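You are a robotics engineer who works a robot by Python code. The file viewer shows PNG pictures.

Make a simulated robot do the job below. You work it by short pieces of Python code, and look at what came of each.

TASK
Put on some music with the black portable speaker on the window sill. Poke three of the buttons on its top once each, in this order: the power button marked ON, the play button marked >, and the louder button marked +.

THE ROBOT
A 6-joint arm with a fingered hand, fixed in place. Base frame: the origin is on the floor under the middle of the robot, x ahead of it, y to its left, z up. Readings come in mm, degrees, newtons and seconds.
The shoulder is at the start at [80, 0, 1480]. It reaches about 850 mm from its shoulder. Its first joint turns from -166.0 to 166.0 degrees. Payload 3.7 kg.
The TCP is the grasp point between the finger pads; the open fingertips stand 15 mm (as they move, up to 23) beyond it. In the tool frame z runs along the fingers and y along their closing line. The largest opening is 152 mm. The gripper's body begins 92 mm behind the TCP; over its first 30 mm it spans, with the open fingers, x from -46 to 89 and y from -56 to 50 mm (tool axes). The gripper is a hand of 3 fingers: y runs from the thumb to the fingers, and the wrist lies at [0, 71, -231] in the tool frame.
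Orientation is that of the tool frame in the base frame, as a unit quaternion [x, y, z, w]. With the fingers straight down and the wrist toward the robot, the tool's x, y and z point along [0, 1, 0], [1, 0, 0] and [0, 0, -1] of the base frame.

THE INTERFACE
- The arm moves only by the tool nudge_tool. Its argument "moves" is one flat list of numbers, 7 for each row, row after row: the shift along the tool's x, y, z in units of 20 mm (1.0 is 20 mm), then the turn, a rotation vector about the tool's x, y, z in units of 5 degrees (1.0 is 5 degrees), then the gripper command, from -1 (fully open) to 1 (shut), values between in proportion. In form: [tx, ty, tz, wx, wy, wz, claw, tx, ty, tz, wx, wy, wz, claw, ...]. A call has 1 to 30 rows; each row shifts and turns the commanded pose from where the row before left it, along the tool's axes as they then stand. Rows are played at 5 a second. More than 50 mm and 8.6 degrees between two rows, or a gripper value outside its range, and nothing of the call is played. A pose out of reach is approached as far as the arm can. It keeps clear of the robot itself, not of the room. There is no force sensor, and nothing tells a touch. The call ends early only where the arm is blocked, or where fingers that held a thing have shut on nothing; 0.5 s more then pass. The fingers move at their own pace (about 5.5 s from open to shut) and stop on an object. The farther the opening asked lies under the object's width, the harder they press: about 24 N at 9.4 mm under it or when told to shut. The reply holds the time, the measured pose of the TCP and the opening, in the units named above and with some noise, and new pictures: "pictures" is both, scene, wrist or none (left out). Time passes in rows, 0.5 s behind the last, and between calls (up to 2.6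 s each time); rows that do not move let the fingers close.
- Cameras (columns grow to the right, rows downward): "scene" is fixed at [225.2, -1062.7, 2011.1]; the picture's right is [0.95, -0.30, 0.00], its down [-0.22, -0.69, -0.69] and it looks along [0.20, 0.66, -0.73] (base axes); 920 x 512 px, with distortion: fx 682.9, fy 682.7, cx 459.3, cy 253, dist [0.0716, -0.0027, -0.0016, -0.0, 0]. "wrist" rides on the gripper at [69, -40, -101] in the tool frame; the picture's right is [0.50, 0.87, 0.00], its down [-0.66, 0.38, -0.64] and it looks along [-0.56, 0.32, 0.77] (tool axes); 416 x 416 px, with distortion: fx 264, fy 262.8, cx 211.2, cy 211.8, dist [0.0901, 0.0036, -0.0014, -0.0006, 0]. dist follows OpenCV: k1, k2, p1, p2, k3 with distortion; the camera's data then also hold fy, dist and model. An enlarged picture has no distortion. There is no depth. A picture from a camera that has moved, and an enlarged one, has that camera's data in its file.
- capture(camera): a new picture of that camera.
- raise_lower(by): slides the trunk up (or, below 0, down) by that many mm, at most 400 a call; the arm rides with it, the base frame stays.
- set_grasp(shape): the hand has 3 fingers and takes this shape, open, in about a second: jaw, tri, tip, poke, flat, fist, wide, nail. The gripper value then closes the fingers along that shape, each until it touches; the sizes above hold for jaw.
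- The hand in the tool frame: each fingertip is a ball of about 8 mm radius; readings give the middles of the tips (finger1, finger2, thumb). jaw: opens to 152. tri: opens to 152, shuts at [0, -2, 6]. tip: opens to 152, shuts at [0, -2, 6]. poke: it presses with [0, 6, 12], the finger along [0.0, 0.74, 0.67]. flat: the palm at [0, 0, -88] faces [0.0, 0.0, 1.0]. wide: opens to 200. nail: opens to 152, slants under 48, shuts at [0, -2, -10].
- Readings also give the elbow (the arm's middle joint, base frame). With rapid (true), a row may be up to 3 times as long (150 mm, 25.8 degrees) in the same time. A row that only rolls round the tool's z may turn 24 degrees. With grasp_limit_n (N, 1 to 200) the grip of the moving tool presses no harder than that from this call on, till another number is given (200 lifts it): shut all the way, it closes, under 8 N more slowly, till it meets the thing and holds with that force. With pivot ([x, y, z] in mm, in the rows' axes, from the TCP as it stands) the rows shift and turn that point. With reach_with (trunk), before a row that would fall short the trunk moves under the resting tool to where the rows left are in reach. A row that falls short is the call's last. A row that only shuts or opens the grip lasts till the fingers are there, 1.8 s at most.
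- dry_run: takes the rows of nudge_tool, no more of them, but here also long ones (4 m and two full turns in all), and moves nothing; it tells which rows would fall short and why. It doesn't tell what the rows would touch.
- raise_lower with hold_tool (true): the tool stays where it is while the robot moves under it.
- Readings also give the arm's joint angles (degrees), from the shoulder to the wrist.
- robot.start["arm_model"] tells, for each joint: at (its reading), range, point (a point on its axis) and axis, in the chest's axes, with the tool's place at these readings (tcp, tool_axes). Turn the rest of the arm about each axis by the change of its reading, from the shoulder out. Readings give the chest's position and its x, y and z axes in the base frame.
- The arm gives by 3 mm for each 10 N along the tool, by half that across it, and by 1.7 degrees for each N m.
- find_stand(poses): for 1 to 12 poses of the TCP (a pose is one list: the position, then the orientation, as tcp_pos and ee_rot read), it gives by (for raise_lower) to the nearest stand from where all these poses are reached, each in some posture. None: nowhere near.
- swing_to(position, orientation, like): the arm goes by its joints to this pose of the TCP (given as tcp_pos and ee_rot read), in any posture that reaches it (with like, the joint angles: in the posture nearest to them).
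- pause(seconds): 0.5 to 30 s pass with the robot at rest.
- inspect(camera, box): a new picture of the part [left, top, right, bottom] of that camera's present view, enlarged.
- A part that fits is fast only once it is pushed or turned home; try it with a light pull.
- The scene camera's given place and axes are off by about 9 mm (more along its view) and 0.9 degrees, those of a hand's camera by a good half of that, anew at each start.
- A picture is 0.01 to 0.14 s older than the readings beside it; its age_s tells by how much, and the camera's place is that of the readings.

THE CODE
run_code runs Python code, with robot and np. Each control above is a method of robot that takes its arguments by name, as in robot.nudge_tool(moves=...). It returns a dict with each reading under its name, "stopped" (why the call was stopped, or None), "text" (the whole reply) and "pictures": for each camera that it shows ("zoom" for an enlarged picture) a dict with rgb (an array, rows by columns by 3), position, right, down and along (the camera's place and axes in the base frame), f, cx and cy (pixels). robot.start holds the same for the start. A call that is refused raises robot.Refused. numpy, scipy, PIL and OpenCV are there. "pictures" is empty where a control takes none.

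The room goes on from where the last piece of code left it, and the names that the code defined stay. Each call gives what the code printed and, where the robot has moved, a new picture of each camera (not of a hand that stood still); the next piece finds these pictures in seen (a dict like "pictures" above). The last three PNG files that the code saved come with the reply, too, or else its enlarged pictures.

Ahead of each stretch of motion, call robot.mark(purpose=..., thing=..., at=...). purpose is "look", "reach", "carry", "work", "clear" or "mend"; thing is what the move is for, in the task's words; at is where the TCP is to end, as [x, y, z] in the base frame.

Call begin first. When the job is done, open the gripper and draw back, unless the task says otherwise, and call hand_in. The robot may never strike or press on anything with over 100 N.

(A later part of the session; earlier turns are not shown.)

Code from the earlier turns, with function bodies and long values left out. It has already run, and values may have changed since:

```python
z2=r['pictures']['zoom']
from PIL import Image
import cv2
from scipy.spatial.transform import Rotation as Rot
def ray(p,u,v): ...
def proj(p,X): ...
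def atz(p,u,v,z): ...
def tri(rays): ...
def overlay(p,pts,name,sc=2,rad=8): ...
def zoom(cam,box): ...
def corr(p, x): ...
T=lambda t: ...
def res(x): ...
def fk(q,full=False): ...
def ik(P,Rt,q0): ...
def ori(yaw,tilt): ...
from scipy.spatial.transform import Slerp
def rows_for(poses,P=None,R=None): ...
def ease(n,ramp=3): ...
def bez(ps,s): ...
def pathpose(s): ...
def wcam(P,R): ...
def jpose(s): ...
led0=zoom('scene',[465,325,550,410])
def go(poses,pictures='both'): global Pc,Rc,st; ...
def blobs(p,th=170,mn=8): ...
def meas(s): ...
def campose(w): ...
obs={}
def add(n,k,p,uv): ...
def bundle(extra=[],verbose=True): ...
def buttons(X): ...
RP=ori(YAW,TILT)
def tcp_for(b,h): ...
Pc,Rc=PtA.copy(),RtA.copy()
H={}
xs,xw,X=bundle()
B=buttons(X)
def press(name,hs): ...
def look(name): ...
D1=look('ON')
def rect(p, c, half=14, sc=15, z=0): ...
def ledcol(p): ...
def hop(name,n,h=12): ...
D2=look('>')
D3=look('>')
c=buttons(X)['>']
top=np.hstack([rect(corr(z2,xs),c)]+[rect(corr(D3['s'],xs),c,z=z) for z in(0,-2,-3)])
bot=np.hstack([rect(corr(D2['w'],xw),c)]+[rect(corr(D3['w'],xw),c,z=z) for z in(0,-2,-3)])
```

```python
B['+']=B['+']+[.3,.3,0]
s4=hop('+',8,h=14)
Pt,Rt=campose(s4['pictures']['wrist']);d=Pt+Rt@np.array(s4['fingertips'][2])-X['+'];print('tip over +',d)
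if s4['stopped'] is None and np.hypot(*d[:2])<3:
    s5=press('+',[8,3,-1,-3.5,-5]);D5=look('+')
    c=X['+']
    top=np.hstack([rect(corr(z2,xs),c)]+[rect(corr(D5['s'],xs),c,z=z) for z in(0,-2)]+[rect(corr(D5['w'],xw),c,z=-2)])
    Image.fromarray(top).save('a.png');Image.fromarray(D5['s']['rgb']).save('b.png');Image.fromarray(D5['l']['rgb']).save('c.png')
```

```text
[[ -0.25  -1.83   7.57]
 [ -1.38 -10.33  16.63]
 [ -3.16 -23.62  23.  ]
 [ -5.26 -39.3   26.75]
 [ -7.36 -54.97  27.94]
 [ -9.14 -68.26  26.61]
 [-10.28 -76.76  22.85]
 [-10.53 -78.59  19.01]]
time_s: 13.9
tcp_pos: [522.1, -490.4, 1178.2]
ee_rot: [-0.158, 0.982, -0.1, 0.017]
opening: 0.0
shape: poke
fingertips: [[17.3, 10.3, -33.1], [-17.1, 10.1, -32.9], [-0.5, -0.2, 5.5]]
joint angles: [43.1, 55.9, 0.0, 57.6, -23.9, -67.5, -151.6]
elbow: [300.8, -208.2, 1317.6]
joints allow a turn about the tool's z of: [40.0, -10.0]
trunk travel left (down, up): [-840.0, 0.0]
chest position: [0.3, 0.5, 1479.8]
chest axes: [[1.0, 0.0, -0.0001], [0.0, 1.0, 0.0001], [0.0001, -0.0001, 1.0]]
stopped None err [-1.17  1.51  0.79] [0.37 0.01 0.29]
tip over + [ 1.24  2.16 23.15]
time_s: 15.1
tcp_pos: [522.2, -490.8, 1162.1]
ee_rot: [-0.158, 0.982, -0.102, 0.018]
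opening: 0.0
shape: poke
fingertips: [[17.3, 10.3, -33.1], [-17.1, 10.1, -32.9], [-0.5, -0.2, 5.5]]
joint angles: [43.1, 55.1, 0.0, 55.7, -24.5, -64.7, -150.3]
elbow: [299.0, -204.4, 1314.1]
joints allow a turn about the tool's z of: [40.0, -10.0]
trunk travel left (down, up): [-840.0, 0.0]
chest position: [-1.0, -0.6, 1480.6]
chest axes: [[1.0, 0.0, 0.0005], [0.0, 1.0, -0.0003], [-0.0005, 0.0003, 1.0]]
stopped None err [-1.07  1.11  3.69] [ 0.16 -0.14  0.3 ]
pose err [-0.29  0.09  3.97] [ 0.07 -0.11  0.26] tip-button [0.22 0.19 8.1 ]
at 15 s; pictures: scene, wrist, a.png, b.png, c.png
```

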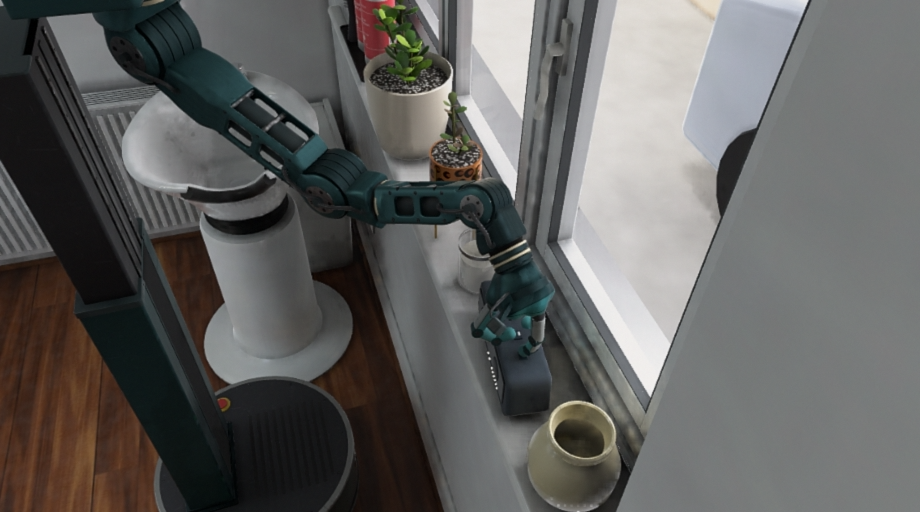

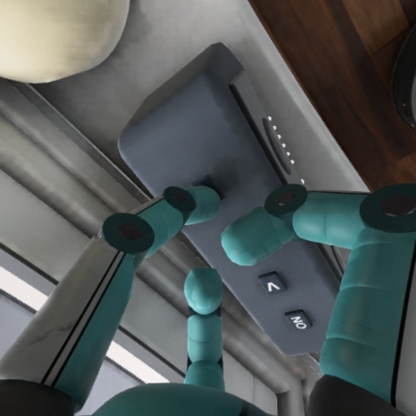

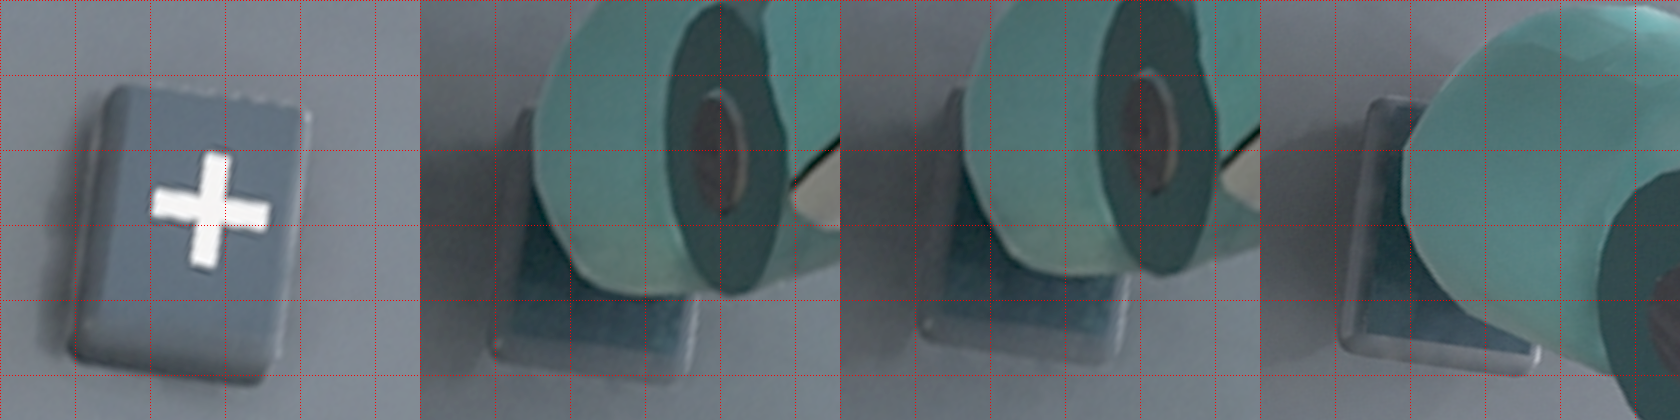

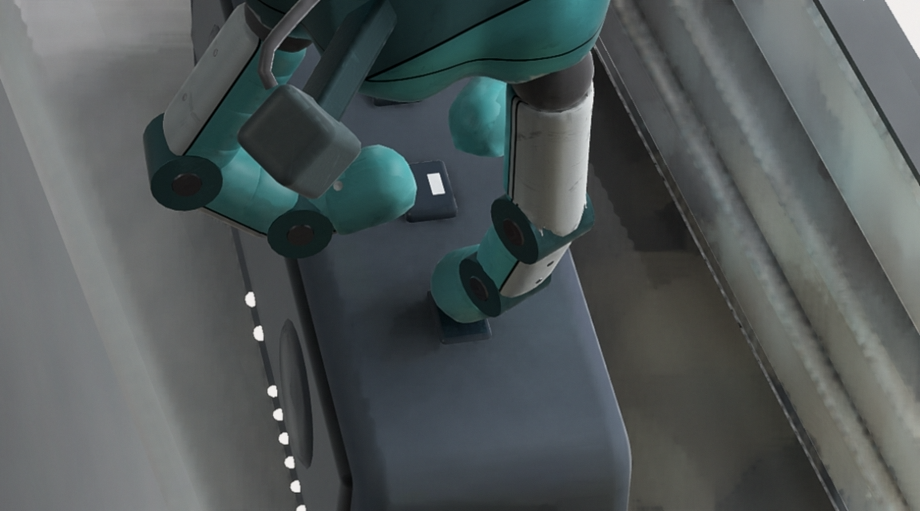

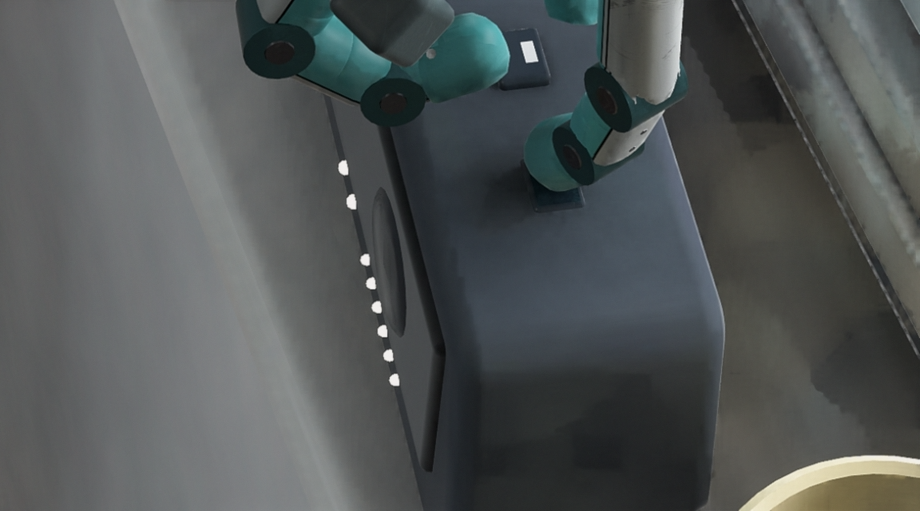

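```python
Pe=np.array([400,-445,1255.]);Ps=Pc.copy()
sl=Slerp([0,1],Rot.from_matrix([RP,ori(90,6)]))
poses=[(bez([Ps,Ps+[0,0,85],Pe],s),sl(s*s).as_matrix()) for s in np.clip(ease(9,2),0,1)]
t=robot.dry_run(moves=rows_for(poses).ravel().tolist())['text'];print(t)
if t.startswith('every row'):
    robot.mark(purpose='clear',thing='black portable speaker',at=Pe.tolist())
    s6=go(poses,None)
    if s6['stopped'] is None: print(robot.set_grasp(shape='jaw')['text'])
    f1=zoom('scene',[440,265,600,425]);f2=zoom('scene',[475,283,560,368])
    print([tuple(map(float,b)) for b in blobs(z2)]);print([tuple(map(float,b)) for b in blobs(f2)])
```

```text
every row is in reach
fingertips at the last pose, as now bent (base frame): [[383.0, -431.0, 1288.0], [417.0, -430.0, 1287.0], [400.0, -444.0, 1250.0]]
time_s: 17.3
tcp_pos: [399.8, -442.6, 1256.5]
ee_rot: [-0.001, 0.999, -0.052, 0.001]
opening: 0.0
shape: poke
fingertips: [[17.3, 10.3, -33.1], [-17.1, 10.1, -32.9], [-0.5, -0.2, 5.5]]
joint angles: [47.5, 50.6, 0.0, 92.3, -29.7, -103.4, -155.2]
elbow: [274.7, -213.8, 1289.0]
joints allow a turn about the tool's z of: [40.0, -20.0]
trunk travel left (down, up): [-840.0, 0.0]
chest position: [0.1, -0.6, 1479.9]
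chest axes: [[1.0, 0.0, 0.0001], [0.0, 1.0, 0.0001], [-0.0001, -0.0001, 1.0]]
stopped None err [-0.2  2.4  1.5] [ 0.04 -0.11  0.12]
time_s: 18.2
tcp_pos: [400.0, -442.9, 1256.3]
ee_rot: [-0.002, 0.999, -0.05, 0.001]
opening: 150.4
shape: jaw
fingertips: [[72.4, 41.2, 6.6], [-71.9, 40.9, 6.3], [0.3, -83.1, 7.3]]
joint angles: [47.5, 50.7, 0.0, 92.1, -29.8, -103.5, -155.2]
elbow: [274.7, -213.8, 1289.0]
trunk travel left (down, up): [-840.0, 0.0]
chest position: [0.4, -0.7, 1479.9]
chest axes: [[1.0, 0.0, -0.0001], [0.0, 1.0, 0.0002], [0.0001, -0.0002, 1.0]]
[(391.9, 71.9, 183.0), (397.0, 90.5, 191.0), (427.1, 189.5, 241.0), (468.5, 303.3, 244.0), (283.0, 419.2, 111.0), (495.2, 425.1, 251.0), (291.1, 453.0, 111.0), (305.0, 508.1, 39.0)]
[(80.6, 63.7, 2369.0), (391.9, 71.9, 182.0), (397.0, 90.5, 190.0), (83.6, 139.7, 53.0), (427.2, 189.4, 240.0), (107.5, 231.6, 666.0), (468.4, 303.3, 244.0), (115.3, 331.0, 18.0), (282.9, 419.2, 111.0), (495.2, 425.1, 250.0), (291.1, 453.0, 111.0), (304.9, 508.1, 40.0)]
at 18 s; pictures: scene, wrist, 067_zoom.png, 068_zoom.png
```

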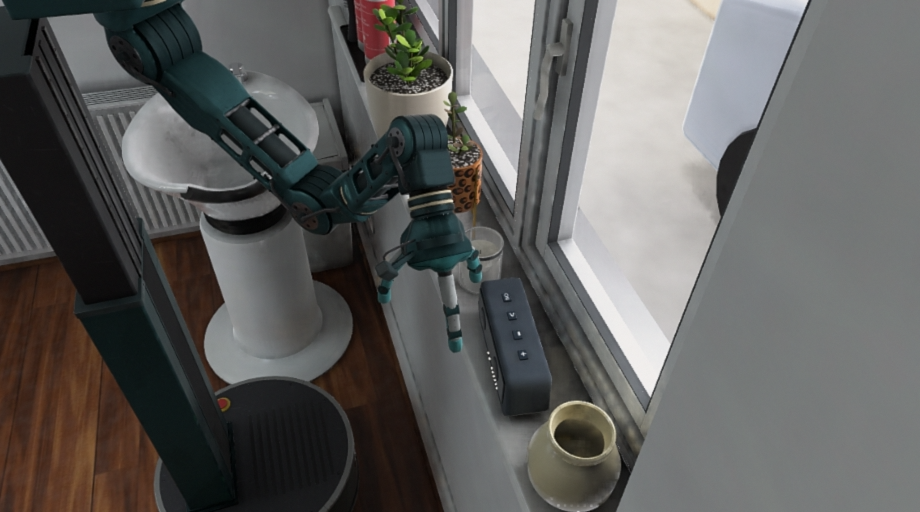

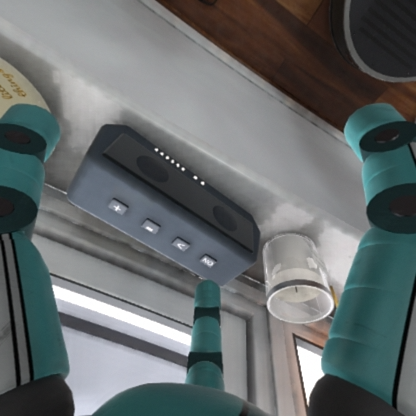

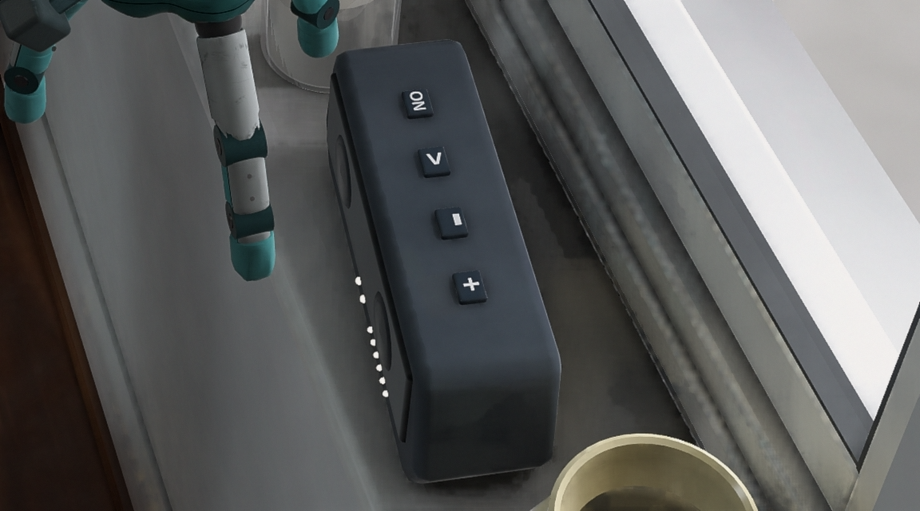

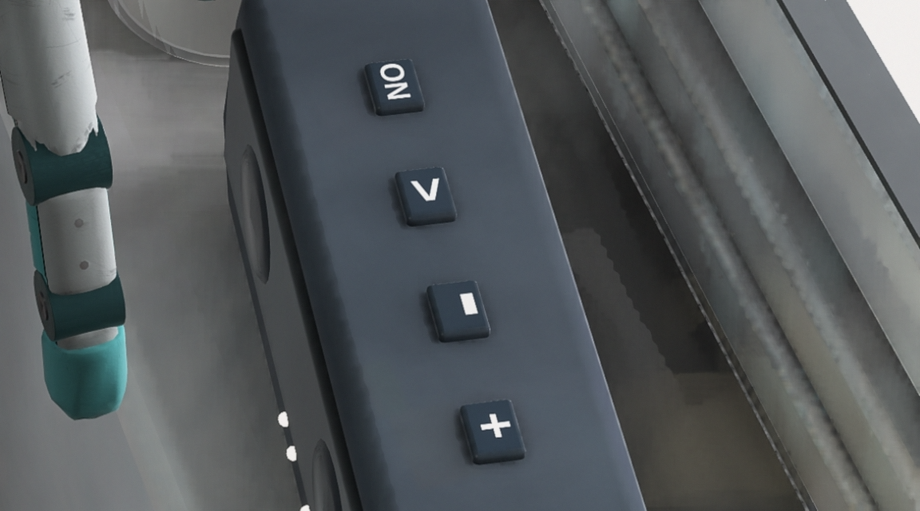

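Request:
hand_in()

```text
Handed in.
```

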